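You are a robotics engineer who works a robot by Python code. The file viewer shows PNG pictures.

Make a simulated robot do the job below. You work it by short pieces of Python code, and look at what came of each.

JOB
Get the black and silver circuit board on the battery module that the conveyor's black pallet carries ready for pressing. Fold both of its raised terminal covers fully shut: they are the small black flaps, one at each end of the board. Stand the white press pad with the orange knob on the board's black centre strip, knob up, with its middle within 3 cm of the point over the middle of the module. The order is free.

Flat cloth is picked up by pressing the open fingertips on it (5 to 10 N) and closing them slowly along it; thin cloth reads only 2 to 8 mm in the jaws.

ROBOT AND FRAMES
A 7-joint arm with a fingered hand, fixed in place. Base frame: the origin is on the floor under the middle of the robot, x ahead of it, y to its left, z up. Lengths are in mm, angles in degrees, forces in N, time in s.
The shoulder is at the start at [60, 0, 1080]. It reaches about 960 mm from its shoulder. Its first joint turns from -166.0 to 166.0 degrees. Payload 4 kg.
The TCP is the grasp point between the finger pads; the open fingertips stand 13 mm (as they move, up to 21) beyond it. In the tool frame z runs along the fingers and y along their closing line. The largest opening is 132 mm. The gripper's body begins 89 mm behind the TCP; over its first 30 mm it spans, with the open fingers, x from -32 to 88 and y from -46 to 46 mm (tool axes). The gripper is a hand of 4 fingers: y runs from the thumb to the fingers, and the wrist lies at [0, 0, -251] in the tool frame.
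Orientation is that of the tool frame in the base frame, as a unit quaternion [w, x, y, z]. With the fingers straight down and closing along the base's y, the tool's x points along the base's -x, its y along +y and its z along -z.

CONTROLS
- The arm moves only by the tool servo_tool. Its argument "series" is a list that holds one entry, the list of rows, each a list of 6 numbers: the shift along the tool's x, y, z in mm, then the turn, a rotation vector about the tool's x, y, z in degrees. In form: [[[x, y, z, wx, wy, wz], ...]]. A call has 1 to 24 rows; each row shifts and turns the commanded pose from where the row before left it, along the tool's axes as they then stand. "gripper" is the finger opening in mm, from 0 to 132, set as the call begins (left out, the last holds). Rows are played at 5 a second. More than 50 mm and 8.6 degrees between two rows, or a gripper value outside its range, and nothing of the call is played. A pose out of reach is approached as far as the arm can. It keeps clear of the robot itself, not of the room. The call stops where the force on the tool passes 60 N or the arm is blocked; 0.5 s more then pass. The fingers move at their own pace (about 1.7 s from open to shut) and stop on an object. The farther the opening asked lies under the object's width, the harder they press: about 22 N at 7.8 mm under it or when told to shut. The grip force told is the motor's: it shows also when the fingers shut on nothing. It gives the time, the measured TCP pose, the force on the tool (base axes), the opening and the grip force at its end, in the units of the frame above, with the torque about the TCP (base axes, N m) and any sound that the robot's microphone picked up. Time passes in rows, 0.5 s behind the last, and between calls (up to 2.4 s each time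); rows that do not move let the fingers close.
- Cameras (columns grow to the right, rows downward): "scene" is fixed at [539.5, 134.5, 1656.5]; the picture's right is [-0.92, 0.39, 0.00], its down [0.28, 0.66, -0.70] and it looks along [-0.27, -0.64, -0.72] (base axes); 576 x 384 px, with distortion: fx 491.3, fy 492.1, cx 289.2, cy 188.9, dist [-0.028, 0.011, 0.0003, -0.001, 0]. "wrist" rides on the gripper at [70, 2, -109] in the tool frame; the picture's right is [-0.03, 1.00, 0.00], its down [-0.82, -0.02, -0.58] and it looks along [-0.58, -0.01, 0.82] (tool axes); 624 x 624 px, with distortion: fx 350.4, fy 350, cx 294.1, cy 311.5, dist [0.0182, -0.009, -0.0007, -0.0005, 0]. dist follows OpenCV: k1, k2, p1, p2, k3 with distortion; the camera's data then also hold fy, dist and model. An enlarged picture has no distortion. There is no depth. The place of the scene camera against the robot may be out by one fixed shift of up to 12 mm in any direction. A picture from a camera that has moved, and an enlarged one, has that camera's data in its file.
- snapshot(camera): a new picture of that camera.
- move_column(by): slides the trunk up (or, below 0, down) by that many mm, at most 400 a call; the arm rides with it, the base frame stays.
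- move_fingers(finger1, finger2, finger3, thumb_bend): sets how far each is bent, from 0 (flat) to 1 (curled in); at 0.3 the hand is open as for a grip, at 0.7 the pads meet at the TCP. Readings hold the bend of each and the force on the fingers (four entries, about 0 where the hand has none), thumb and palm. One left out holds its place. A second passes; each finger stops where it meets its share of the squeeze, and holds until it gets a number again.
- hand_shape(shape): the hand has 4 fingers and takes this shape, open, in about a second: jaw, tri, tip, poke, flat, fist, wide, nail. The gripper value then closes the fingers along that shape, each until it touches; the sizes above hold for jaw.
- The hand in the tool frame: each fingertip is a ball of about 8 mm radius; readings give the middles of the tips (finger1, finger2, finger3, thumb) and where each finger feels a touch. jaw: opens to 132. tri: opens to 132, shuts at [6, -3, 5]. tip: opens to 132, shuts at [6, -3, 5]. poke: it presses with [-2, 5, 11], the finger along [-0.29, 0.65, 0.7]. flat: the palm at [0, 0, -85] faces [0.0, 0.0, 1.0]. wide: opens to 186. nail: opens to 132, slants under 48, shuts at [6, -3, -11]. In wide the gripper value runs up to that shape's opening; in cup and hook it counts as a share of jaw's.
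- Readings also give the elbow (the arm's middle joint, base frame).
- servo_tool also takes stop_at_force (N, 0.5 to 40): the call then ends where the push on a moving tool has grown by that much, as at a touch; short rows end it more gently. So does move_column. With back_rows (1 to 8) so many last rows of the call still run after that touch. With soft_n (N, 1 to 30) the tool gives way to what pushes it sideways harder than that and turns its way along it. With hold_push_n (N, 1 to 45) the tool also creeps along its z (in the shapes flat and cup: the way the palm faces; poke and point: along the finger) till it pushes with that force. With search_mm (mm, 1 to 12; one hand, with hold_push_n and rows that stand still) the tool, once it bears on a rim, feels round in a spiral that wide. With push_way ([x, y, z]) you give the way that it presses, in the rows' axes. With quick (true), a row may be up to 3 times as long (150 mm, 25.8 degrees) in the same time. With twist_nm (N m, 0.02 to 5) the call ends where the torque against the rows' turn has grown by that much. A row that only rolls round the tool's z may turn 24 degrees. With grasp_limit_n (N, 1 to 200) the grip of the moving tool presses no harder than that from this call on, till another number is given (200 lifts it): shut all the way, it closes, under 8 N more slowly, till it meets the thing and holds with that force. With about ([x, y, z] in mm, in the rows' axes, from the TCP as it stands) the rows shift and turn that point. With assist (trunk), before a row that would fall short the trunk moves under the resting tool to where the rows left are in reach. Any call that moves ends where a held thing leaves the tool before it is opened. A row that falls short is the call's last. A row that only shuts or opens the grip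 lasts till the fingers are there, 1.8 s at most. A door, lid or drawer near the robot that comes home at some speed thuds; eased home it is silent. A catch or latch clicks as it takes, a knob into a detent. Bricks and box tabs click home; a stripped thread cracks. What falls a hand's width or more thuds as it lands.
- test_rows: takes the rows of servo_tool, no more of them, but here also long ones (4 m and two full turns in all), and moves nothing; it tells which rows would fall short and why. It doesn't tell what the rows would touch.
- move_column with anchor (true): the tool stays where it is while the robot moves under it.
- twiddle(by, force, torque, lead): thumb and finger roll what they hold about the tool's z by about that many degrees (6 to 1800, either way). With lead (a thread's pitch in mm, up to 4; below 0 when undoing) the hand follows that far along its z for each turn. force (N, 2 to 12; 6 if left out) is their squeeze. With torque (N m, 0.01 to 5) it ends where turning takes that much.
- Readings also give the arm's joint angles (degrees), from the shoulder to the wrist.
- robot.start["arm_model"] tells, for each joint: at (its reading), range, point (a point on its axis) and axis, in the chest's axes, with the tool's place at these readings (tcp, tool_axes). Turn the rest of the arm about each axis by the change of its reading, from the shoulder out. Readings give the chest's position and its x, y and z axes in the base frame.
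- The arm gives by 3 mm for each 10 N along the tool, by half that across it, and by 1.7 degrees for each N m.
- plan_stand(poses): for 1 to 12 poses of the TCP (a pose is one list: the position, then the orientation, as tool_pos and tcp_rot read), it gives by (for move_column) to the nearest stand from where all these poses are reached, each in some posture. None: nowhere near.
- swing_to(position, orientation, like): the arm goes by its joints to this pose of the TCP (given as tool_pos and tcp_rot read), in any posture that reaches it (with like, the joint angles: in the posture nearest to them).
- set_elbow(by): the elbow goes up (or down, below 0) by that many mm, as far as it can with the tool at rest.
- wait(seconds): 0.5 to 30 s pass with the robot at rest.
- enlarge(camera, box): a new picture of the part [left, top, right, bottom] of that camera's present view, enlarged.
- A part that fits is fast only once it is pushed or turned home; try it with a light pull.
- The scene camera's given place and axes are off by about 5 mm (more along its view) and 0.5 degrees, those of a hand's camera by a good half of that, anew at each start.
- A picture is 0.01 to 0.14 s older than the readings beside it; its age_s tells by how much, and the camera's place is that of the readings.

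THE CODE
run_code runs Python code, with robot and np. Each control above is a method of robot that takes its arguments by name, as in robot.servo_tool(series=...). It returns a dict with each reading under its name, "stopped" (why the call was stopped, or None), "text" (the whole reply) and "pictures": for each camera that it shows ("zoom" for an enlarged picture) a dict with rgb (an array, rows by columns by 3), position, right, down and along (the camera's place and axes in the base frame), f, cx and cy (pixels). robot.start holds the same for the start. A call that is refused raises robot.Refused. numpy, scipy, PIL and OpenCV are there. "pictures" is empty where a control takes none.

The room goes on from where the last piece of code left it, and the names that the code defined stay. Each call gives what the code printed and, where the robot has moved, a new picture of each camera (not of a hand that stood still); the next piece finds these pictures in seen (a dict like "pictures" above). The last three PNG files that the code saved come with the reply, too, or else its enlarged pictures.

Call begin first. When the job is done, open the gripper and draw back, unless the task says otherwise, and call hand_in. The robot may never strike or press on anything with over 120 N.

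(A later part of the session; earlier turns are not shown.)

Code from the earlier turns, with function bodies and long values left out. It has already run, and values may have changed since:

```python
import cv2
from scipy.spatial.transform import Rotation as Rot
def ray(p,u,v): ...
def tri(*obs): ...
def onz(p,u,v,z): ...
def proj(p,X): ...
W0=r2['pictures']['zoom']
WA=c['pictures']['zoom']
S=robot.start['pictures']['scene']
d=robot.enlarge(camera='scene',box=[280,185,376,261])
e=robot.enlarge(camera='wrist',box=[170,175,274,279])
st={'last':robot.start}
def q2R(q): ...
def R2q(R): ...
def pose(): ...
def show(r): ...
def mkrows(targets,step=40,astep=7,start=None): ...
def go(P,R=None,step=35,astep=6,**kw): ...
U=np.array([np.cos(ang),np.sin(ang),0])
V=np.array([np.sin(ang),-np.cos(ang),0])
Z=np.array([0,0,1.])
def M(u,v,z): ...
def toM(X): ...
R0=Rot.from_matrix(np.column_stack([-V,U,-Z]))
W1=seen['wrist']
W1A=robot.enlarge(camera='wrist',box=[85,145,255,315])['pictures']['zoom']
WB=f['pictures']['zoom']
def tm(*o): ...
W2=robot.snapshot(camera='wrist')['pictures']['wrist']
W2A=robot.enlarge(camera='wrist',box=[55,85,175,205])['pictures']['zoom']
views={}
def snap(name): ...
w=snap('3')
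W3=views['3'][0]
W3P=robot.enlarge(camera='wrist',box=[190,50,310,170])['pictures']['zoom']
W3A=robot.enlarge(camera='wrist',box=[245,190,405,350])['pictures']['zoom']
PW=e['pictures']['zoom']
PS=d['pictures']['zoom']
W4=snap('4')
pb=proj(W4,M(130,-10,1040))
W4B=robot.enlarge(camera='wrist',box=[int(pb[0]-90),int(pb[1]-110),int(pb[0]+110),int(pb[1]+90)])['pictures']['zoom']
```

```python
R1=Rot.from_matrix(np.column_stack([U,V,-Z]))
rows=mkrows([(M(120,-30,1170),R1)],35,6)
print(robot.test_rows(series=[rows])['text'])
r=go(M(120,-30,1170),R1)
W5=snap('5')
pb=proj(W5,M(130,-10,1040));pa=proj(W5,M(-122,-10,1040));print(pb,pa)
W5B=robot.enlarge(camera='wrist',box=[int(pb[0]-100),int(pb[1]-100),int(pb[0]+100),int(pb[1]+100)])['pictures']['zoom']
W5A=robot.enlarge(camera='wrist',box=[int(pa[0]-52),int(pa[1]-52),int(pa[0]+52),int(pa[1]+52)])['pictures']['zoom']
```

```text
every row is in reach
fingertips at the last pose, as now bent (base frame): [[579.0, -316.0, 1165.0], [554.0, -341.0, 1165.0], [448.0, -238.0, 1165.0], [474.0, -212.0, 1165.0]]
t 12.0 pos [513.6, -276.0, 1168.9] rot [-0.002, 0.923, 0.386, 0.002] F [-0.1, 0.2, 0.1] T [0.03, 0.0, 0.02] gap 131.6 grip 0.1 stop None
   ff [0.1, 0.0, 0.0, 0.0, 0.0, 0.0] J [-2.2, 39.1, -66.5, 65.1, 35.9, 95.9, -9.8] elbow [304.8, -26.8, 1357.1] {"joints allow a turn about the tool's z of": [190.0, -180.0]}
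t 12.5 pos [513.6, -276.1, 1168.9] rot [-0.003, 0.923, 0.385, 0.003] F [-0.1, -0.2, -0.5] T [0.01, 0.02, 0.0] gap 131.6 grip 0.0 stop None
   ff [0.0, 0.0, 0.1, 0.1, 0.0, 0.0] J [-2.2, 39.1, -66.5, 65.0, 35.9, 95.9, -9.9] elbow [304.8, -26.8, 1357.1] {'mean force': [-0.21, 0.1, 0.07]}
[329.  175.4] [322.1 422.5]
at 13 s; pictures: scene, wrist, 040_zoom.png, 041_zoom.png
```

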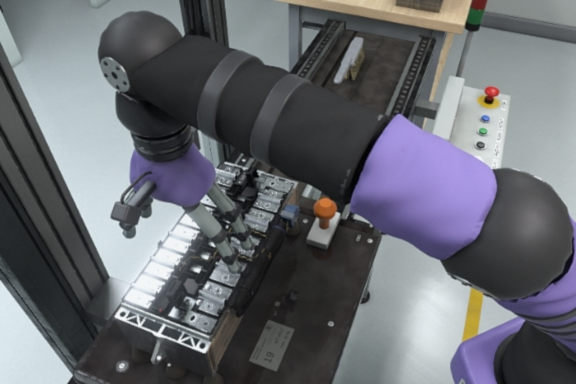

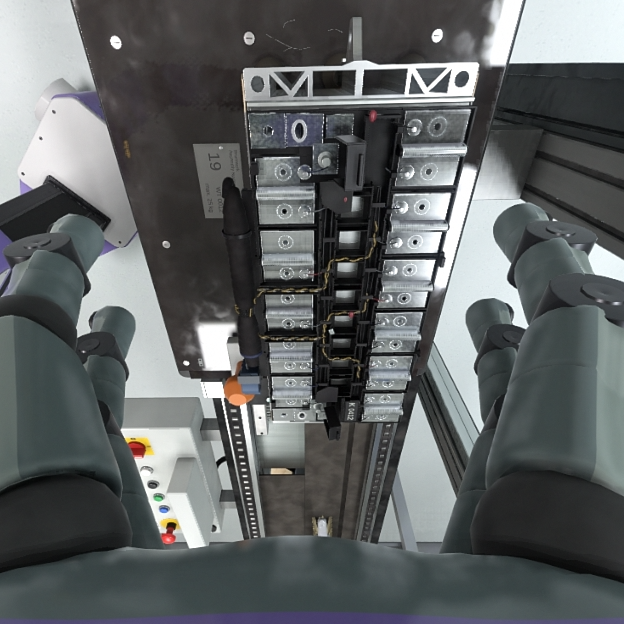

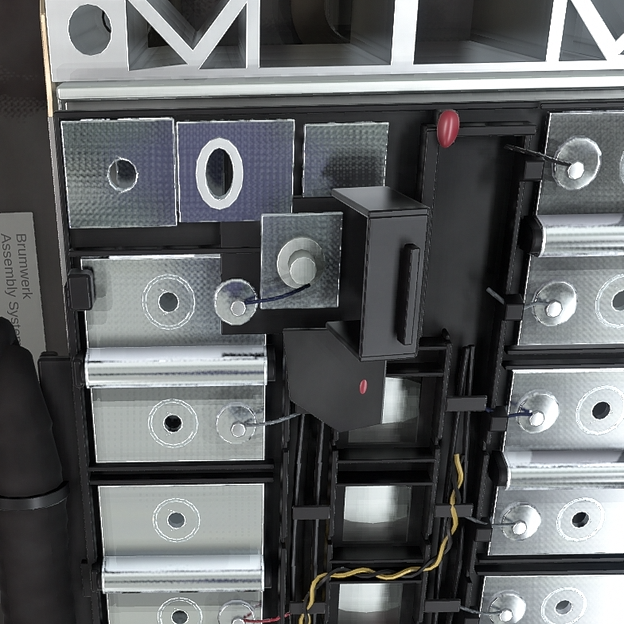

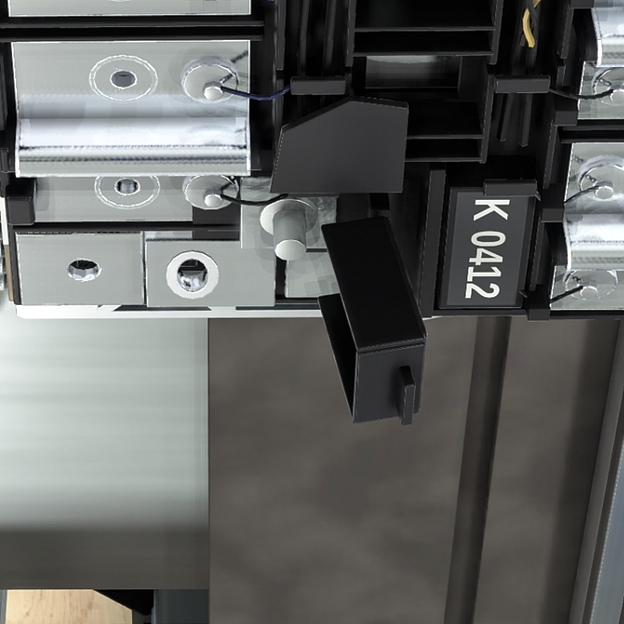

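```python
from scipy.optimize import least_squares
obs={
'holeA':[(WA,331,77),(W3A,231,118),(W5A,84,269)],
'studA':[(WA,288,245),(W3A,318,314),(W5A,290,250)],
'weldA1':[(WA,393,158),(W3A,349,159),(W5A,125,186)],
'weldA2':[(WA,493,221),(W3A,489,157),(W5A,123,78)],
'holeB':[(WB,547,240),(W4B,399,63),(W5B,122,174)],
'studB':[(W4B,293,286),(W5B,302,269)],
'weldB1':[(WB,459,213),(W4B,261,118),(W5B,168,301)],
'weldB2':[(WB,387,166),(W4B,120,119),(W5B,173,424)],
'redB':[(WB,299,285),(W4B,168,357),(W5B,363,386)],
'redB2':[(W4B,399,417),(W5B,448,128)],
'weldBfar1':[(WB,265,415),(W4B,221,585),(W5B,622,300)],
'weldBfar2':[(WB,194,376),(W4B,122,585),(W5B,602,410)],
'ehBn':[(W0,530,513),(W4B,514,20),(W5B,90,28)],
'ehBf':[(W4B,408,607),(W5,461,78)],
'ehAn':[(W0,175,275),(W3A,103,62)],
'ehAf':[(W0,68,388),(W3A,130,570)],
'knob':[(PW,270,418),(W3P,279,318)],
'screw1':[(W0,404,274),(W3,439,123)],
'screw2':[(W0,538,408),(W4,426,46),(W5,249,38)],
'screw3':[(W0,496,198),(W5,166,244)],
'Btif':[(W4B,255,376),(W5B,361,358)],
'Btof':[(W4B,395,374),(W5B,368,213),(WB,425,441)],
'Btib':[(W4B,252,431),(W5B,417,355)],
'Btob':[(W4B,387,429),(W5B,429,209)],
'Blif':[(W4B,248,319),(W5B,326,324)],
'Blof':[(W4B,368,316),(W5B,332,189)],
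'Atif':[(W3A,378,429),(W5A,357,350),(WA,271,383)],
'Atof':[(W3A,273,431),(W5A,354,421)],
'Atib':[(W3A,373,471),(W5A,425,342)],
'Alif':[(W3A,361,340),(W5A,322,225)],
'Aplate1':[(W3A,380,293),(W5A,272,192)],
'Aplate2':[(W3A,376,389),(W5A,402,192)],
'red':[(W4,176,204),(W5,351,314),(W3,474,294)],
}
def corr(p,x):
    A=np.column_stack([p['right'],p['down'],p['along']])
    q=dict(p);A2=A@Rot.from_rotvec(x[:3]).as_matrix()
    q['right'],q['down'],q['along']=A2.T;q['position']=np.array(p['position'])+A@x[3:6]
    return q
def tri_raw(o):
    A=np.zeros((3,3));b=np.zeros(3);R=[]
    for p,u,v in o:
        oo,d=ray(p,u,v);Mx=np.eye(3)-np.outer(d,d);A+=Mx;b+=Mx@oo;R.append((oo,Mx))
    X=np.linalg.solve(A,b)
    return X,[Mx@(X-oo) for oo,Mx in R]
def res(x):
    out=[]
    for k,o in obs.items():
        X,e=tri_raw([(corr(p,x),u,v) for p,u,v in o]);out+=list(np.concatenate(e))
    return np.array(out+list(x[:3]/np.radians(0.4)*0.5)+list(x[3:]/3*0.5))
sol=least_squares(res,np.zeros(6),loss='soft_l1',f_scale=0.7,x_scale=[.01]*3+[3]*3)
xc=sol.x;print(np.degrees(xc[:3]),xc[3:],np.std(res(np.zeros(6))),np.std(res(xc)))
P3={}
for k,o in obs.items():
    X,e_=tri_raw([(corr(p,xc),u,v) for p,u,v in o]);P3[k]=X
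    print(k,toM(X),[round(float(np.linalg.norm(i)),1) for i in e_])
```

```text
[ 0.06727931 -0.02742047  0.20984737] [-2.29041361  2.94979485  3.46386406] 1.781363354261042 1.0025347428245235
holeA [-144.1  -55.1 1013.5] [0.7, 0.7, 0.3]
studA [-126.7  -16.2 1023.9] [0.5, 0.5, 0.2]
weldA1 [-120.4  -46.  1013.9] [0.8, 0.5, 0.6]
weldA2 [ -92.1  -45.5 1013.5] [0.5, 0.4, 0.3]
holeB [ 149.7  -51.5 1014.9] [0.7, 0.6, 0.2]
studB [ 131.3  -13.4 1024.6] [0.0, 0.0]
weldB1 [ 123.4  -42.9 1014.8] [0.7, 0.6, 0.3]
weldB2 [  94.9  -43.2 1014.8] [0.7, 0.8, 0.2]
redB [ 105.1    1.5 1022.8] [0.8, 0.7, 0.1]
redB2 [ 157.4   15.4 1024.2] [0.3, 0.3]
weldBfar1 [ 124.5   48.7 1033.9] [8.5, 6.3, 4.9]
weldBfar2 [ 100.3   49.9 1031.7] [6.9, 5.2, 4.4]
ehBn [176.7 -58.5 998.1] [2.0, 0.9, 1.3]
ehBf [174.4  75.9 999.6] [0.1, 0.1]
ehAn [-170.2  -63.6 1001.5] [0.1, 0.1]
ehAf [-172.    69.9 1000.6] [0.1, 0.1]
knob [-191.1 -124.2  950.8] [0.1, 0.1]
screw1 [ 1.000e-01 -1.000e+02  8.667e+02] [0.4, 0.4]
screw2 [207.  -74.9 865.8] [0.3, 1.0, 0.7]
screw3 [   5.7 -201.4  863.5] [0.1, 0.1]
Btif [ 120.3   -3.5 1053.6] [0.1, 0.1]
Btof [ 146.7   -3.1 1054.2] [0.5, 0.5, 1.0]
Btib [ 120.5    7.6 1053. ] [0.2, 0.2]
Btob [ 147.2    7.8 1053.2] [0.2, 0.2]
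Blif [ 121.4   -8.5 1031.2] [0.1, 0.1]
Blof [ 147.2   -7.6 1027. ] [0.1, 0.1]
Atif [-116.8   -6.4 1053.4] [0.8, 0.5, 0.9]
Atof [-138.    -6.3 1052. ] [0.2, 0.2]
Atib [-117.7    5.1 1050.8] [0.0, 0.0]
Alif [-118.1  -10.6 1025.2] [0.0, 0.0]
Aplate1 [-114.   -19.4 1020.9] [0.0, 0.0]
Aplate2 [-113.8    3.9 1021.6] [0.1, 0.1]
red [   1.6   12.4 1020. ] [0.3, 0.3, 0.3]
at 13 s; pictures: none, as the robot has not moved
```

```python
obs.pop('weldBfar1');obs.pop('weldBfar2')
sol=least_squares(res,np.zeros(6),loss='soft_l1',f_scale=0.7,x_scale=[.01]*3+[3]*3)
xc=sol.x;print(np.degrees(xc[:3]),xc[3:],np.std(res(np.zeros(6))),np.std(res(xc)))
for k,o in obs.items(): P3[k]=tri_raw([(corr(p,xc),u,v) for p,u,v in o])[0]
dd=(P3['holeB']-P3['holeA'])+(P3['ehBn']-P3['ehAn'])+(P3['ehBf']-P3['ehAf'])+(P3['weldB1']-P3['weldA1'])
ang=np.arctan2(dd[1],dd[0]);print(np.degrees(ang))
U=np.array([np.cos(ang),np.sin(ang),0]);V=np.array([np.sin(ang),-np.cos(ang),0])
C=(P3['ehBn']+P3['ehAn']+P3['ehBf']+P3['ehAf'])/4;C[2]=0;print(C)
for k in obs: print(k,toM(P3[k]))
R0=Rot.from_matrix(np.column_stack([-V,U,-Z]));R1=Rot.from_matrix(np.column_stack([U,V,-Z]))
def tmc(*o):
    X,e=tri_raw([(corr(p,xc),u,v) for p,u,v in o]);return toM(X),[round(float(np.linalg.norm(i)),1) for i in e]
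def onzc(p,u,v,z): return toM(onz(corr(p,xc),u,v,z))
def projc(p,X): return proj(corr(p,xc),X)
r=show(robot.hand_shape(shape='poke'));print(r['text'])
r=show(robot.wait(seconds=0.5));print(r['fingertips'],r['bend'])
```

```text
[0.31372212 0.07777744 0.10955891] [-2.9519018   3.5108009   3.62403293] 1.3734519136553447 0.26947562375035855
44.84728828194851
[ 458.09672242 -387.42493119    0.        ]
holeA [-147.6  -59.1 1011.5]
studA [-129.6  -20.4 1022.1]
weldA1 [-123.7  -50.4 1012. ]
weldA2 [ -95.3  -50.4 1011.7]
holeB [ 146.6  -60.2 1012.4]
studB [ 128.6  -21.2 1022.1]
weldB1 [ 120.2  -51.1 1012.4]
weldB2 [  91.6  -51.  1012.5]
redB [ 102.6   -6.1 1020.4]
redB2 [ 155.3    7.4 1021.6]
ehBn [173.9 -67.7 995.2]
ehBf [173.6  68.5 996. ]
ehAn [-173.9  -67.6  999.9]
ehAf [-173.6   66.7  998.2]
knob [-195.9 -128.3  949.7]
screw1 [  -3.7 -107.2  864.3]
screw2 [204.5 -84.9 861.7]
screw3 [ 3.000e-01 -2.085e+02  8.604e+02]
Btif [ 117.6  -11.1 1051.6]
Btof [ 144.4  -11.3 1051.8]
Btib [1.179e+02 1.000e-01 1.051e+03]
Btob [ 1.4480e+02 -2.0000e-01  1.0512e+03]
Blif [ 118.6  -16.2 1028.9]
Blof [ 144.6  -15.7 1024.6]
Atif [-119.5  -10.7 1051.8]
Atof [-140.8  -10.2 1050.4]
Atib [-1.2020e+02  9.0000e-01  1.0493e+03]
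Alif [-120.8  -14.9 1023.5]
Aplate1 [-116.9  -23.8 1019.2]
Aplate2 [-1.1630e+02 -4.0000e-01  1.0199e+03]
red [-9.000e-01  6.200e+00  1.019e+03]
t 14.1 pos [513.5, -276.0, 1168.9] rot [-0.003, 0.923, 0.386, 0.003] F [-1.0, 0.1, 0.0] T [0.01, 0.02, 0.0] gap 0.0 grip 0.0 stop None
   ff [0.1, 0.1, 0.0, 0.1, 0.0, 0.0] J [-2.2, 39.1, -66.5, 65.0, 35.9, 95.9, -9.9] elbow [304.8, -26.8, 1357.1] {}
time_s: 14.1
tool_pos: [513.5, -276.0, 1168.9]
tcp_rot: [-0.003, 0.923, 0.386, 0.003]
ft_force: [-1.0, 0.1, 0.0]
wrist_torque: [0.01, 0.02, 0.0]
finger_gap: 0.0
grasp_force: 0.0
shape: poke
bend: [0.8, 0.8, 0.8, 0.3]
finger forces: [0.1, 0.1, 0.0, 0.1, 0.0, 0.0]
fingertips: [[17.8, 9.1, -30.5], [-17.8, 10.2, -31.3], [-18.5, -9.6, -30.6], [2.6, 0.9, 6.6]]
joint angles: [-2.2, 39.1, -66.5, 65.0, 35.9, 95.9, -9.9]
elbow: [304.8, -26.8, 1357.1]
trunk travel left (down, up): [-525.0, 65.0]
chest position: [-0.7, -0.6, 1079.4]
chest axes: [[1.0, -0.0001, -0.0002], [0.0001, 1.0, 0.0], [0.0002, 0.0, 1.0]]
t 14.6 pos [513.5, -276.0, 1168.9] rot [-0.003, 0.923, 0.386, 0.003] F [-0.5, 0.5, -0.3] T [0.04, -0.02, 0.0] gap 0.0 grip 0.0 stop None
   ff [0.0, 0.0, 0.0, 0.0, 0.1, 0.1] J [-2.2, 39.1, -66.5, 65.0, 35.9, 95.9, -9.9] elbow [304.8, -26.8, 1357.1] {'mean force': [0.23, 0.11, 0.01]}
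[[18.3, 11.1, -32.3], [-17.3, 11.2, -33.2], [-17.9, -11.4, -33.0], [0.2, -0.1, 5.6]] [0.81, 0.81, 0.81, 0.31]
at 15 s; pictures: scene, wrist
```

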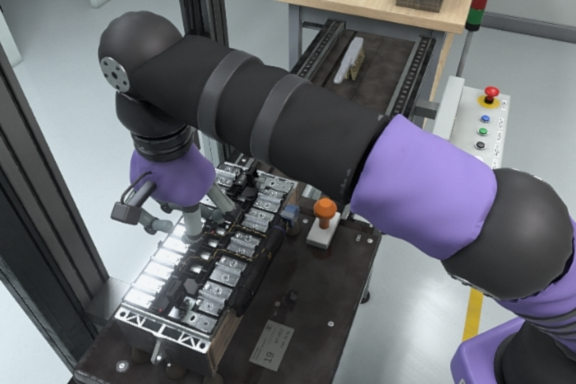

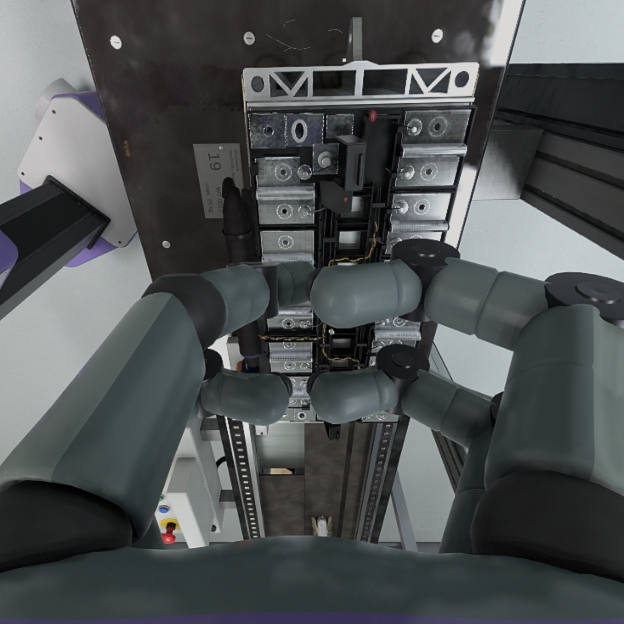

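```python
RP=R0*Rot.from_euler('z',-40,degrees=True)
TIP=np.array([0.,0.,5.6])
def tipT(u,v,z,R=None):
    R=RP if R is None else R
    return M(u,v,z)-R.apply(TIP)
def tipnow():
    p,R=pose();return toM(p+R.apply(st['last']['fingertips'][3]))
print('finger dir',[round(float(RP.apply([-0.29,0.65,0.7])@a),2) for a in (U,V,Z)])
rows=mkrows([(tipT(131,18,1160),RP),(tipT(131,18,1042),RP),(tipT(131,-26,1031),RP)],60,8.5)
print(len(rows),robot.test_rows(series=[rows])['text'])
r=go(tipT(131,18,1160),RP,astep=8)
r=go(tipT(131,18,1095),RP,step=20)
show(robot.wait(seconds=0.5));print(tipnow(),st['last']['fingertips'])
```

```text
finger dir [0.68, -0.2, -0.7]
19 every row is in reach
fingertips at the last pose, as now bent (base frame): [[516.0, -265.0, 1071.0], [552.0, -268.0, 1071.0], [550.0, -290.0, 1071.0], [533.0, -278.0, 1033.0]]
t 18.5 pos [563.0, -308.1, 1166.2] rot [-0.002, 0.041, 0.999, -0.001] F [-0.4, 0.0, -0.2] T [0.0, 0.0, -0.01] gap 0.0 grip 0.1 stop None
   ff [0.1, 0.0, 0.0, 0.1, 0.0, 0.1] J [17.6, 43.2, -37.1, 42.5, 24.5, 99.6, -127.2] elbow [316.9, -103.9, 1329.7] {"joints allow a turn about the tool's z of": [310.0, -50.0]}
t 19.7 pos [564.3, -309.0, 1101.6] rot [0.003, 0.047, 0.999, -0.002] F [0.5, 0.0, 0.8] T [-0.01, 0.0, 0.0] gap 0.0 grip 0.1 stop None
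   ff [0.0, 0.1, 0.1, 0.0, 0.1, 0.0] J [13.1, 42.0, -38.5, 57.8, 24.7, 86.8, -129.5] elbow [317.6, -81.4, 1332.4] {"joints allow a turn about the tool's z of": [320.0, -50.0]}
t 20.2 pos [564.6, -309.0, 1101.3] rot [0.003, 0.047, 0.999, -0.002] F [0.0, -0.6, -0.2] T [0.0, 0.01, 0.01] gap 0.0 grip 0.1 stop None
   ff [0.0, 0.0, 0.0, 0.0, 0.1, 0.0] J [13.0, 42.0, -38.5, 57.9, 24.6, 86.8, -129.5] elbow [317.6, -81.4, 1332.4] {'mean force': [-0.08, -0.13, 0.33]}
[ 130.6   19.5 1095.7] [[18.3, 11.1, -32.3], [-17.3, 11.2, -33.2], [-17.9, -11.4, -33.0], [0.2, -0.1, 5.6]]
at 20 s; pictures: scene, wrist
```

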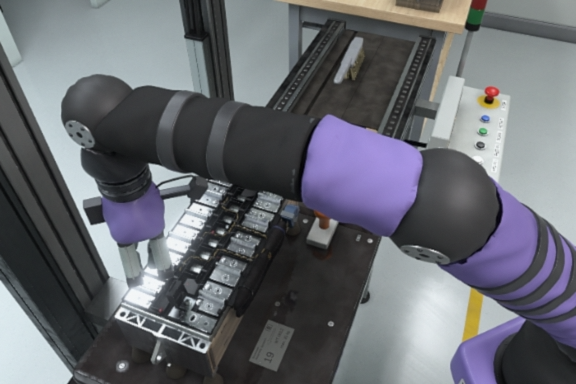

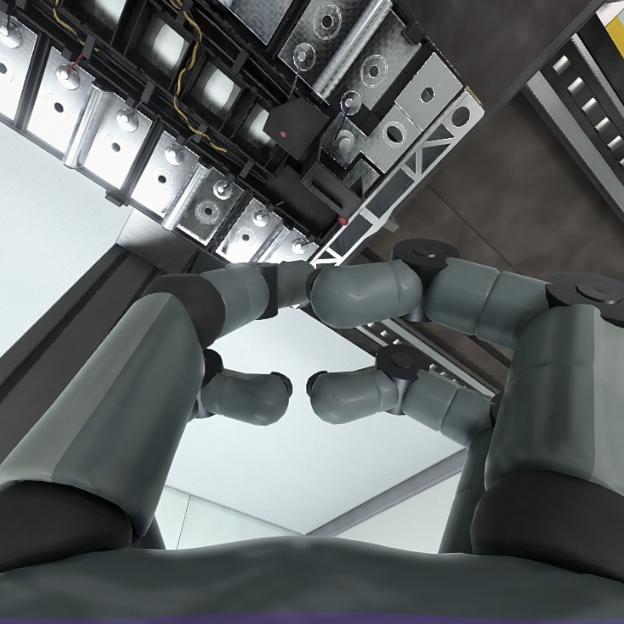

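```python
r=go(tipT(131,17,1044),RP,step=8,stop_at_force=4)
show(robot.wait(seconds=0.5));print(tipnow())
w=robot.snapshot(camera='wrist')['pictures']['wrist']
print([projc(w,P3[k]) for k in ('Btif','Btof','Btib','Btob','holeB')])
z=robot.enlarge(camera='wrist',box=[220,140,420,340])
z=robot.enlarge(camera='scene',box=[120,240,240,320])
```

```text
t 22.7 pos [563.1, -305.0, 1051.3] rot [-0.002, 0.047, 0.999, 0.0] F [0.1, 0.3, -1.1] T [-0.02, 0.0, 0.01] gap 0.0 grip 0.1 stop None
   ff [0.0, 0.1, 0.1, 0.0, 0.0, 0.0] J [12.0, 42.9, -37.2, 65.3, 24.5, 79.3, -130.5] elbow [323.8, -81.0, 1328.8] {"joints allow a turn about the tool's z of": [320.0, -50.0]}
t 23.2 pos [563.0, -305.0, 1051.5] rot [-0.002, 0.047, 0.999, -0.001] F [0.2, -0.4, 0.2] T [-0.01, 0.02, 0.04] gap 0.0 grip 0.1 stop None
   ff [0.1, 0.1, 0.0, 0.1, 0.1, 0.0] J [12.0, 42.9, -37.2, 65.3, 24.5, 79.3, -130.5] elbow [323.8, -81.0, 1328.8] {'mean force': [0.11, -0.22, 0.2]}
[ 132.3   15.4 1045.9]
[array([326.8, 204.4]), array([388., 254.]), array([304.3, 231.8]), array([364.9, 277. ]), array([469.2, 112.2])]
at 23 s; pictures: scene, wrist, 054_zoom.png, 055_zoom.png
```

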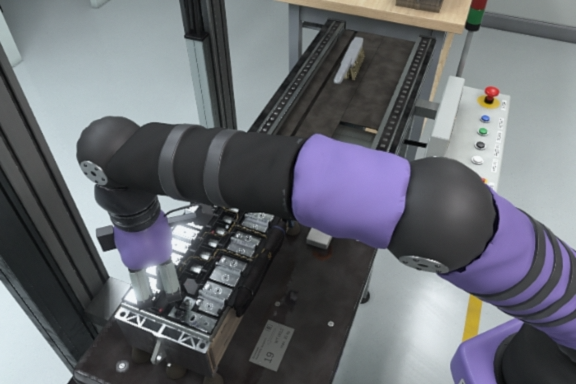

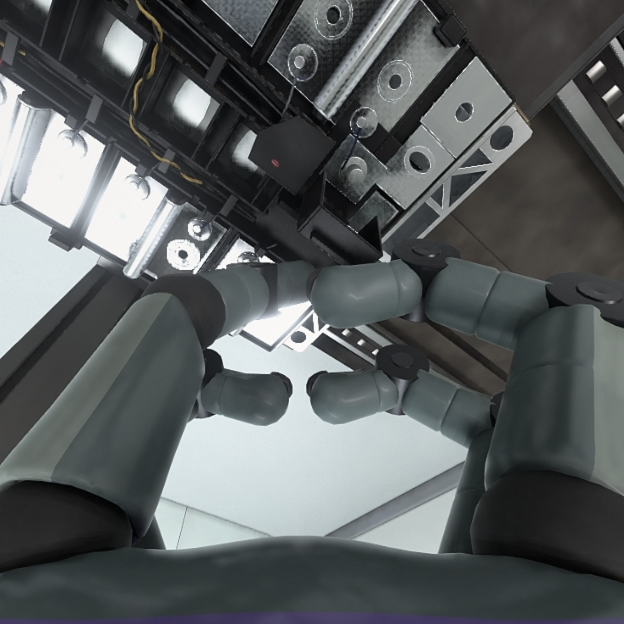

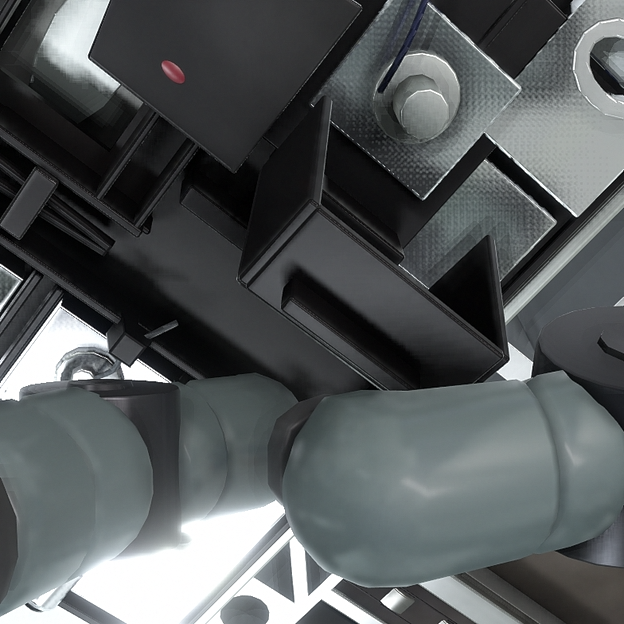

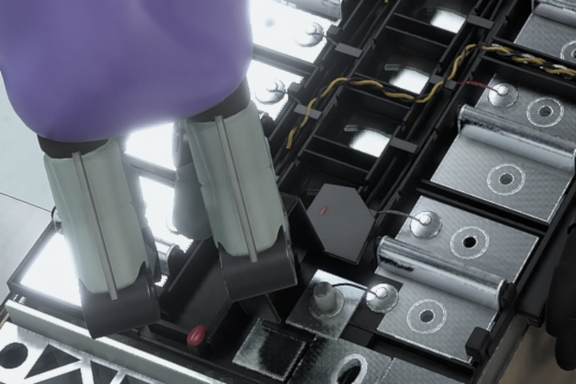

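```python
def arc(u,phi,r=21,off=8.5,H=(-5,1023)):
    a=np.radians(phi);return (u,H[0]-r*np.cos(a)+off*np.sin(a),H[1]+r*np.sin(a)+off*np.cos(a))
def path(pts,step=3,R=None,**kw):
    R=RP if R is None else R
    rows=mkrows([(tipT(*p,R=R),R) for p in pts],step,6)
    assert len(rows)<=24,len(rows)
    r=show(robot.servo_tool(series=[rows],**kw));print('tip',tipnow(),r['fingertips'][3])
    for l in r['text'].split('\n'):
        if 'sound' in l.lower() or 'click' in l.lower():print(l)
    return r
r=path([arc(131,p) for p in (100,85,70,55,45)],stop_at_force=5)
show(robot.wait(seconds=0.5))
z=robot.enlarge(camera='wrist',box=[220,140,420,340])
z=robot.enlarge(camera='scene',box=[130,250,250,330])
```

```text
t 26.1 pos [541.7, -283.2, 1047.1] rot [0.001, 0.042, 0.999, 0.003] F [-0.2, -0.2, -0.7] T [0.03, 0.02, 0.01] gap 0.0 grip 0.2 stop None
   ff [0.0, 0.0, 0.0, 0.0, 0.0, 0.0] J [7.8, 38.2, -38.9, 75.1, 24.0, 74.9, -131.9] elbow [306.1, -58.0, 1355.4] {"joints allow a turn about the tool's z of": [330.0, -50.0]}
tip [ 132.6  -15.  1041.5] [0.2, -0.1, 5.6]
t 26.6 pos [541.7, -283.2, 1047.1] rot [0.001, 0.042, 0.999, 0.003] F [-0.4, 0.0, -0.4] T [0.02, -0.03, 0.01] gap 0.0 grip 0.0 stop None
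   ff [0.0, 0.0, 0.0, 0.0, 0.1, 0.0] J [7.9, 38.3, -38.8, 75.1, 24.0, 74.9, -131.9] elbow [306.1, -58.0, 1355.4] {'mean force': [-0.27, 0.2, -0.16]}
at 27 s; pictures: scene, wrist, 059_zoom.png, 060_zoom.png
```

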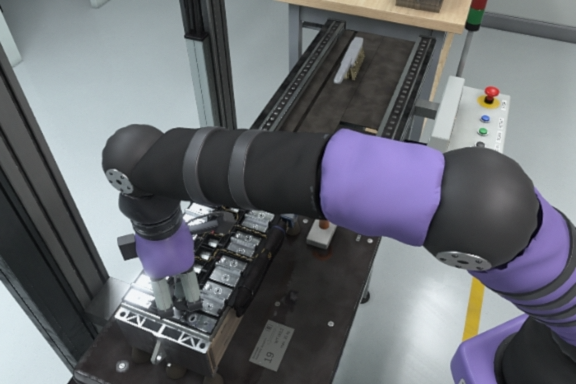

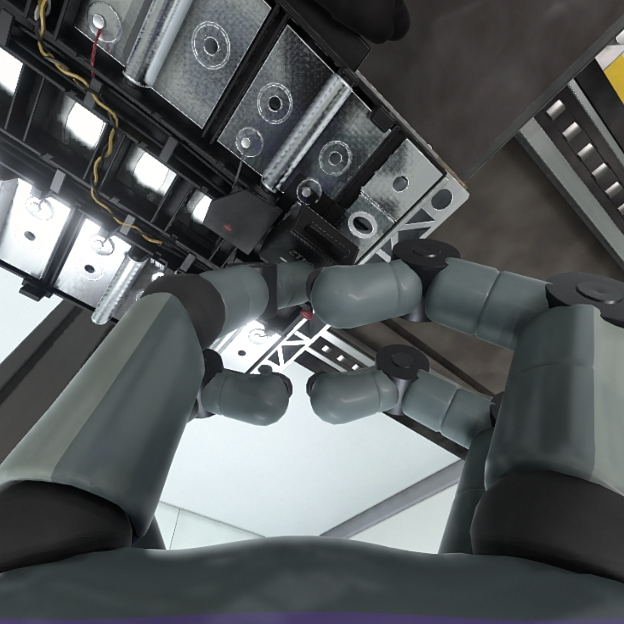

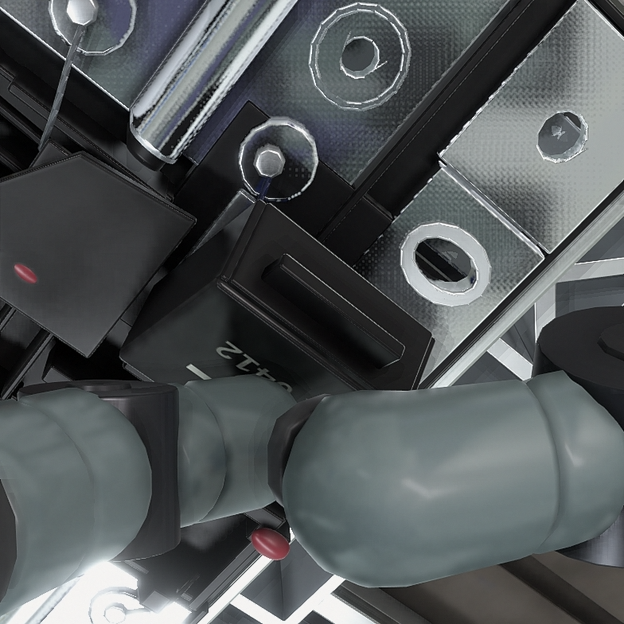

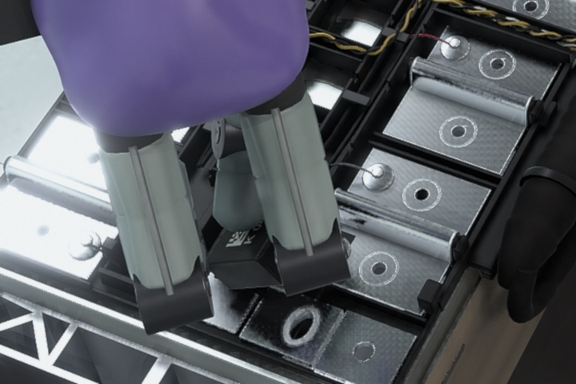

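```python
r=path([arc(131,30),arc(131,15),(131,-25,1032),(131,-25,1026)],step=1.5,stop_at_force=5)
r=show(robot.wait(seconds=0.5));print(tipnow(),r['fingertips'])
z=robot.enlarge(camera='wrist',box=[220,160,420,360])
z=robot.enlarge(camera='scene',box=[135,250,255,330])
```

```text
t 29.9 pos [533.7, -281.2, 1036.9] rot [-0.001, 0.047, 0.999, -0.002] F [0.8, 0.3, 2.5] T [0.03, 0.0, 0.04] gap 0.0 grip 0.1 stop stopped in row 14: the force on the tool changed by as much as was asked; the commanded pose now lies on the row's line, as far along as the tool got
   ff [0.1, 0.0, 0.0, 0.0, 3.2, 0.1] J [6.8, 37.0, -38.8, 79.0, 23.2, 72.1, -131.7] elbow [303.1, -49.8, 1360.2] {'touch': [None, None, None, [0.9, 2.3, 15.2]], "joints allow a turn about the tool's z of": [330.0, -50.0], 'heard': 'click', 'stopped in row 14': "the force on the tool changed by as much as was asked; the commanded pose now lies on the row's line, as far along as the tool got"}
tip [ 129.4  -23.  1032.9] [0.2, 1.4, 4.0]
heard: click
t 30.4 pos [532.4, -280.9, 1038.5] rot [-0.001, 0.047, 0.999, -0.001] F [0.4, 0.9, 5.3] T [0.04, 0.02, 0.0] gap 0.0 grip 0.0 stop None
   ff [0.1, 0.0, 0.0, 0.0, 3.9, 0.0] J [6.7, 36.8, -38.9, 79.2, 23.1, 72.0, -131.6] elbow [304.8, -52.5, 1359.9] {'mean force': [0.23, 0.34, 3.55], 'touch': [None, None, None, [-0.1, 1.7, 17.2]]}
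[ 128.5  -24.3 1032.4] [[18.3, 11.1, -32.3], [-17.3, 11.2, -33.2], [-17.9, -11.4, -33.0], [0.5, 1.3, 6.1]]
at 30 s; pictures: scene, wrist, 064_zoom.png, 065_zoom.png
```

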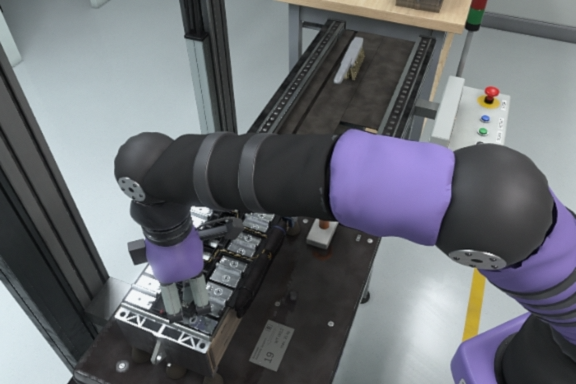

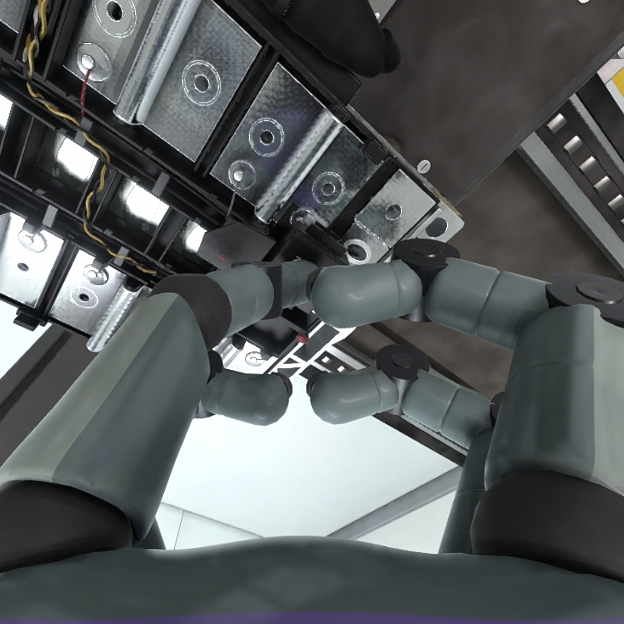

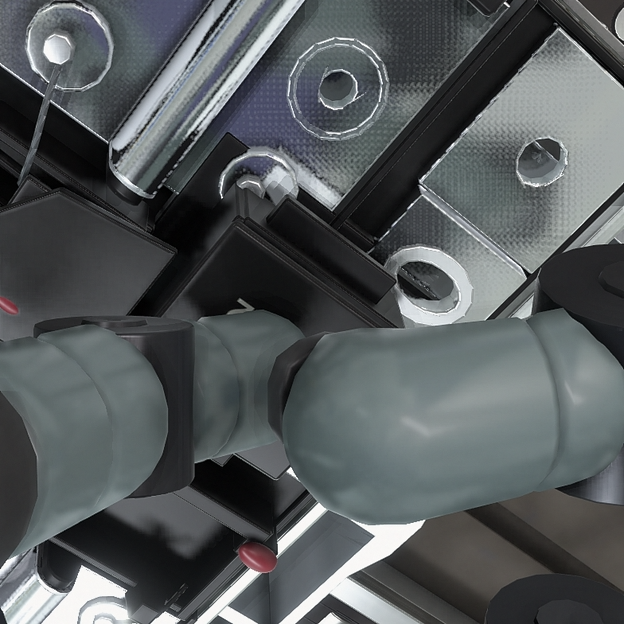

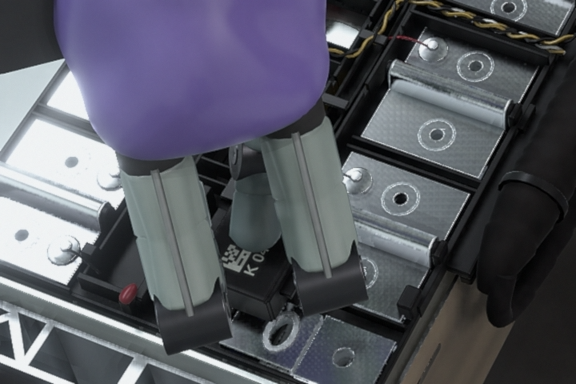

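```python
t=tipnow()
r=show(robot.servo_tool(series=[[[0,0,0.7,0,0,0]]*5],stop_at_force=4));print(tipnow(),r['fingertips'][3])
r=show(robot.wait(seconds=0.5));print(tipnow(),r['fingertips'][3])
r=go(tipT(129,-24,1050),RP,step=8)
r=go(tipT(131,10,1100),RP,step=20)
W6=snap('6')
pb=projc(W6,M(130,-18,1022));print(pb)
W6B=robot.enlarge(camera='wrist',box=[int(pb[0]-70),int(pb[1]-70),int(pb[0]+70),int(pb[1]+70)])['pictures']['zoom']
z=robot.enlarge(camera='scene',box=[145,262,241,326])
```

```text
t 31.9 pos [532.7, -279.0, 1037.9] rot [-0.002, 0.047, 0.999, -0.001] F [-0.9, 1.6, 2.5] T [0.04, 0.0, -0.03] gap 0.0 grip 0.1 stop stopped in row 5: the force on the tool changed by as much as was asked; the commanded pose now lies on the row's line, as far along as the tool got
   ff [0.1, 0.0, 0.1, 0.0, 3.1, 0.0] J [6.7, 36.8, -38.8, 79.0, 23.0, 72.2, -131.4] elbow [304.8, -52.5, 1359.9] {'touch': [None, None, None, [1.2, -1.1, 16.7]], "joints allow a turn about the tool's z of": [330.0, -50.0], 'stopped in row 5': "the force on the tool changed by as much as was asked; the commanded pose now lies on the row's line, as far along as the tool got"}
[ 128.7  -22.8 1032.4] [-0.7, -1.4, 5.5]
t 32.4 pos [532.9, -279.4, 1037.6] rot [-0.002, 0.047, 0.999, -0.001] F [0.0, 0.0, 1.6] T [-0.01, 0.04, 0.0] gap 0.0 grip 0.1 stop None
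   ff [0.0, 0.1, 0.1, 0.1, 2.2, 0.1] J [6.7, 36.9, -38.8, 79.0, 23.0, 72.2, -131.4] elbow [304.8, -52.5, 1359.9] {'mean force': [-0.24, 0.61, 2.97], 'touch': [None, None, None, [0.6, -0.4, 15.4]]}
[ 128.6  -22.4 1032.1] [-0.7, -1.4, 5.5]
t 33.4 pos [530.4, -280.0, 1057.4] rot [0.003, 0.043, 0.999, -0.003] F [-0.8, -0.2, -0.3] T [0.0, -0.01, 0.0] gap 0.0 grip 0.2 stop None
   ff [0.0, 0.0, 0.1, 0.1, 0.1, 0.1] J [6.8, 35.5, -38.8, 78.0, 22.2, 73.7, -131.4] elbow [293.9, -49.8, 1363.2] {"joints allow a turn about the tool's z of": [330.0, -50.0]}
t 34.4 pos [561.5, -303.0, 1103.7] rot [-0.002, 0.048, 0.999, 0.002] F [0.6, 0.7, -0.1] T [0.01, -0.02, -0.02] gap 0.0 grip 0.0 stop None
   ff [0.0, 0.0, 0.0, 0.0, 0.0, 0.0] J [13.2, 41.2, -37.1, 58.3, 23.4, 87.3, -128.7] elbow [314.1, -83.9, 1342.2] {"joints allow a turn about the tool's z of": [320.0, -50.0]}
t 34.9 pos [561.8, -302.9, 1103.4] rot [-0.002, 0.047, 0.999, 0.002] F [1.0, -0.1, -0.2] T [0.0, 0.0, 0.0] gap 0.0 grip 0.0 stop None
   ff [0.1, 0.0, 0.0, 0.0, 0.1, 0.0] J [13.2, 41.1, -37.1, 58.5, 23.4, 87.2, -128.7] elbow [314.1, -83.9, 1342.2] {'mean force': [0.1, -0.24, 0.3]}
[331.7 161.2]
at 35 s; pictures: scene, wrist, 073_zoom.png, 074_zoom.png
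```

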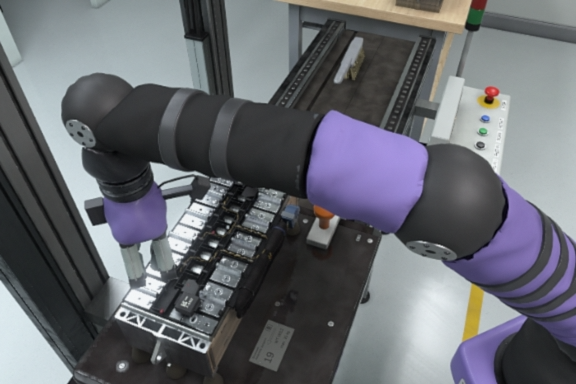

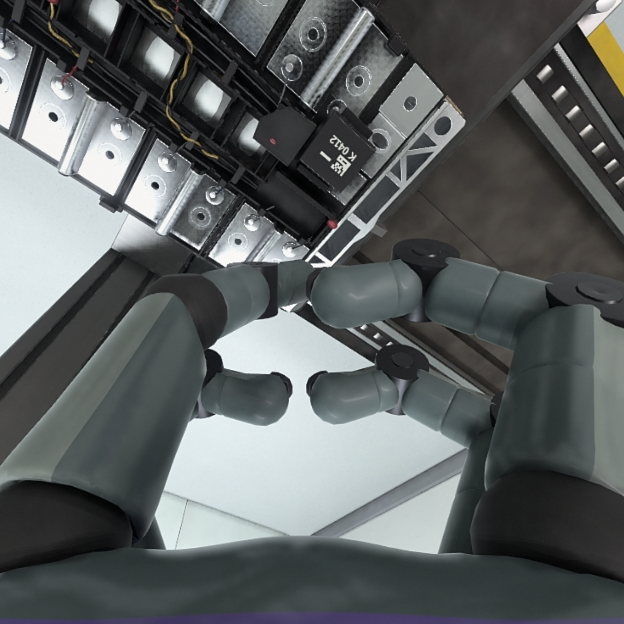

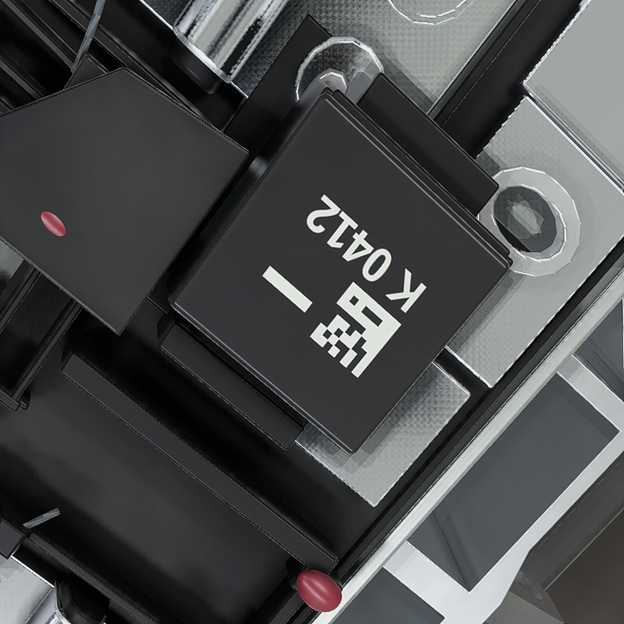

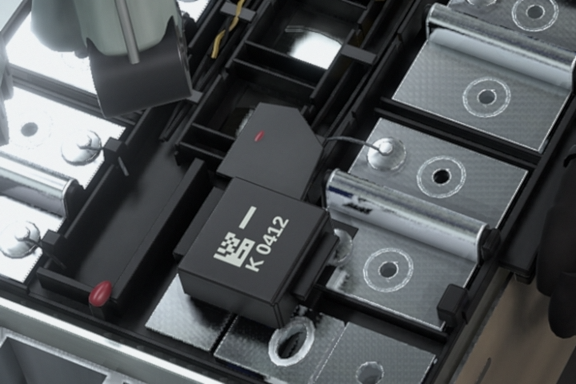

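```python
Sn=robot.snapshot(camera='scene')['pictures']['scene']
def shift(a,b,box):
    l,t,r_,bt=box
    A=cv2.cvtColor(a['rgb'][t:bt,l:r_],cv2.COLOR_RGB2GRAY).astype(np.float32);B=cv2.cvtColor(b['rgb'][t:bt,l:r_],cv2.COLOR_RGB2GRAY).astype(np.float32)
    w=np.eye(2,3,dtype=np.float32)
    try:
        cc,w=cv2.findTransformECC(A,B,w,cv2.MOTION_TRANSLATION,(3,100,1e-5),None,3)
    except Exception as ex: return None
    return w[:,2].round(2),round(cc,2)
for n,bx in dict(label=(245,315,300,375),endplate=(115,322,205,356),busbar=(200,260,245,310),pad=(303,225,340,252),box=(420,170,500,235),column=(0,100,90,300)).items(): print(n,shift(S,Sn,bx))
print('holeB',onzc(W6,410,102,1012.4))
rows=mkrows([(tipT(-130,18,1100),RP),(tipT(-130,18,1044),RP),(tipT(-130,-26,1030),RP)],40,8.5)
print(len(rows),robot.test_rows(series=[rows])['text'])
r=go(tipT(-130,18,1100),RP,step=30)
W7=snap('7');print(tipnow())
print([projc(W7,P3[k]) for k in ('Atif','Atof','Atib','holeA','studA')])
pb=projc(W7,M(-130,-10,1035))
W7A=robot.enlarge(camera='wrist',box=[int(pb[0]-100),int(pb[1]-100),int(pb[0]+100),int(pb[1]+100)])['pictures']['zoom']
```

```text
label (array([-0.02,  0.06], dtype=float32), 1.0)
endplate (array([-0.02,  0.01], dtype=float32), 0.99)
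busbar (array([0.82, 0.85], dtype=float32), 0.98)
pad (array([ 0.02, -0.16], dtype=float32), 1.0)
box (array([19.65,  9.68], dtype=float32), 0.59)
column (array([ -6.38, -11.6 ], dtype=float32), 0.92)
holeB [ 144.3  -61.  1012.4]
11 every row is in reach
fingertips at the last pose, as now bent (base frame): [[329.0, -448.0, 1069.0], [365.0, -451.0, 1070.0], [363.0, -473.0, 1070.0], [346.0, -461.0, 1030.0]]
t 37.1 pos [378.8, -494.0, 1106.1] rot [0.001, 0.041, 0.999, 0.003] F [-1.0, 0.3, -0.1] T [0.0, 0.02, 0.02] gap 0.0 grip 0.0 stop None
   ff [0.0, 0.0, 0.0, 0.1, 0.1, 0.1] J [39.1, 41.9, -38.4, 57.5, 24.7, 88.0, -155.9] elbow [254.1, -186.4, 1338.4] {"joints allow a turn about the tool's z of": [340.0, -20.0]}
t 37.6 pos [377.5, -493.8, 1107.4] rot [-0.001, 0.043, 0.999, 0.002] F [-0.1, -0.6, -0.9] T [0.03, -0.01, 0.01] gap 0.0 grip 0.0 stop None
   ff [0.0, 0.0, 0.1, 0.0, 0.1, 0.0] J [39.1, 41.9, -38.5, 57.3, 24.6, 88.1, -155.8] elbow [253.1, -185.3, 1335.7] {'mean force': [-0.06, -0.17, 0.13]}
[-132.5   18.8 1101.7]
[array([362.3, 196.2]), array([326.6, 165.7]), array([343. , 212.9]), array([379.9,  47.3]), array([352.1, 150.4])]
at 38 s; pictures: scene, wrist, 081_zoom.png
```

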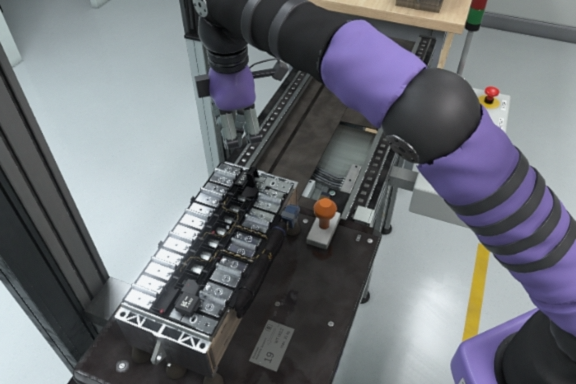

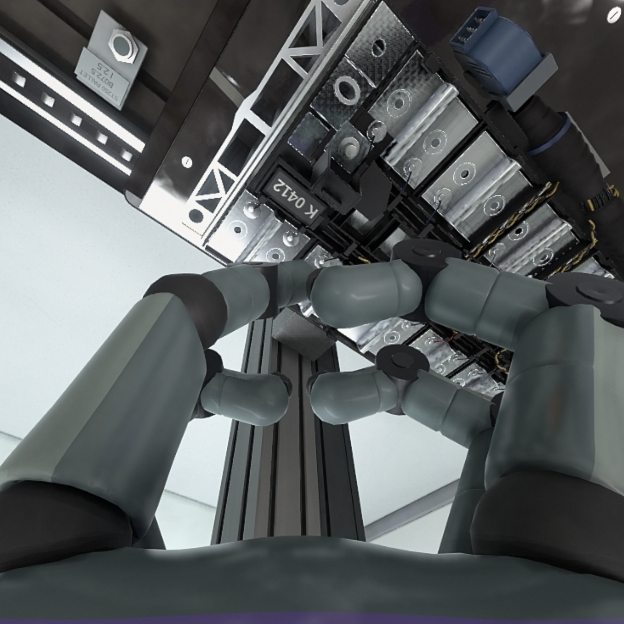

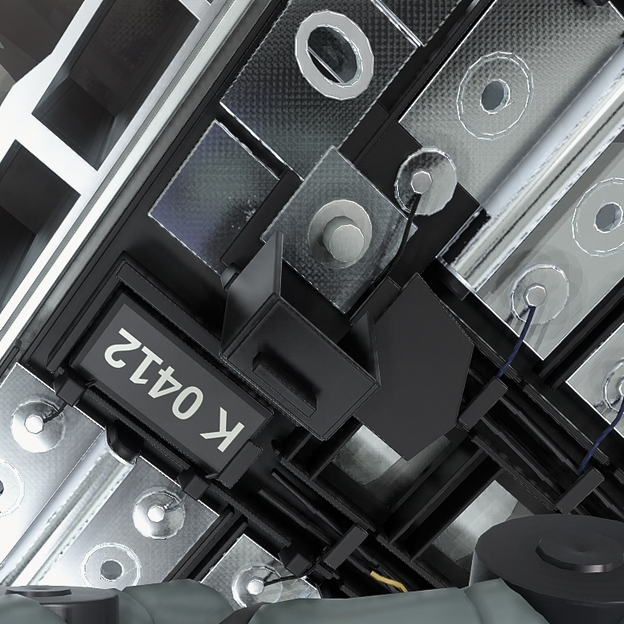

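```python
r=go(tipT(-130,16,1044),RP,step=8,stop_at_force=4)
show(robot.wait(seconds=0.5));print(tipnow())
if not r['stopped']:
    r=path([arc(-130,p,H=(-5,1023)) for p in (100,85,70,55,45)],stop_at_force=4)
    show(robot.wait(seconds=0.5));print(tipnow())
z=robot.enlarge(camera='wrist',box=[220,140,420,340])
z=robot.enlarge(camera='scene',box=[200,145,320,225])
```

```text
t 40.4 pos [375.0, -490.3, 1049.1] rot [0.003, 0.046, 0.999, -0.001] F [-0.1, 0.0, -0.2] T [0.02, 0.01, -0.01] gap 0.0 grip 0.1 stop None
   ff [0.1, 0.0, 0.0, 0.0, 0.0, 0.0] J [37.0, 41.4, -37.3, 68.7, 24.4, 77.1, -157.1] elbow [256.8, -179.7, 1337.5] {"joints allow a turn about the tool's z of": [350.0, -20.0]}
t 40.9 pos [375.0, -490.0, 1049.2] rot [0.003, 0.046, 0.999, -0.001] F [0.6, 0.7, 0.1] T [-0.03, -0.03, -0.01] gap 0.0 grip 0.0 stop None
   ff [0.0, 0.0, 0.1, 0.1, 0.0, 0.1] J [37.0, 41.4, -37.2, 68.7, 24.4, 77.2, -157.1] elbow [256.8, -179.7, 1337.5] {'mean force': [0.23, -0.53, -0.21]}
[-131.5   14.4 1043.5]
t 43.5 pos [358.8, -467.9, 1048.2] rot [0.002, 0.046, 0.999, -0.001] F [0.7, 0.7, 0.1] T [0.0, -0.03, -0.01] gap 0.0 grip 0.1 stop None
   ff [0.1, 0.0, 0.0, 0.0, 0.2, 0.0] J [33.7, 37.4, -39.8, 76.6, 24.1, 74.2, -158.9] elbow [253.1, -155.7, 1356.6] {"joints allow a turn about the tool's z of": [350.0, -20.0]}
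tip [-126.2  -12.9 1042.9] [-0.6, 0.7, 5.3]
t 44.0 pos [358.8, -468.0, 1048.3] rot [0.003, 0.046, 0.999, -0.001] F [-1.7, -0.4, 0.3] T [-0.02, 0.0, 0.01] gap 0.0 grip 0.1 stop None
   ff [0.0, 0.0, 0.1, 0.0, 0.0, 0.1] J [33.7, 37.4, -39.8, 76.6, 24.1, 74.2, -158.9] elbow [251.8, -155.5, 1353.4] {'mean force': [0.05, 0.0, -0.01]}
[-126.3  -12.9 1043. ]
at 44 s; pictures: scene, wrist, 087_zoom.png, 088_zoom.png
```

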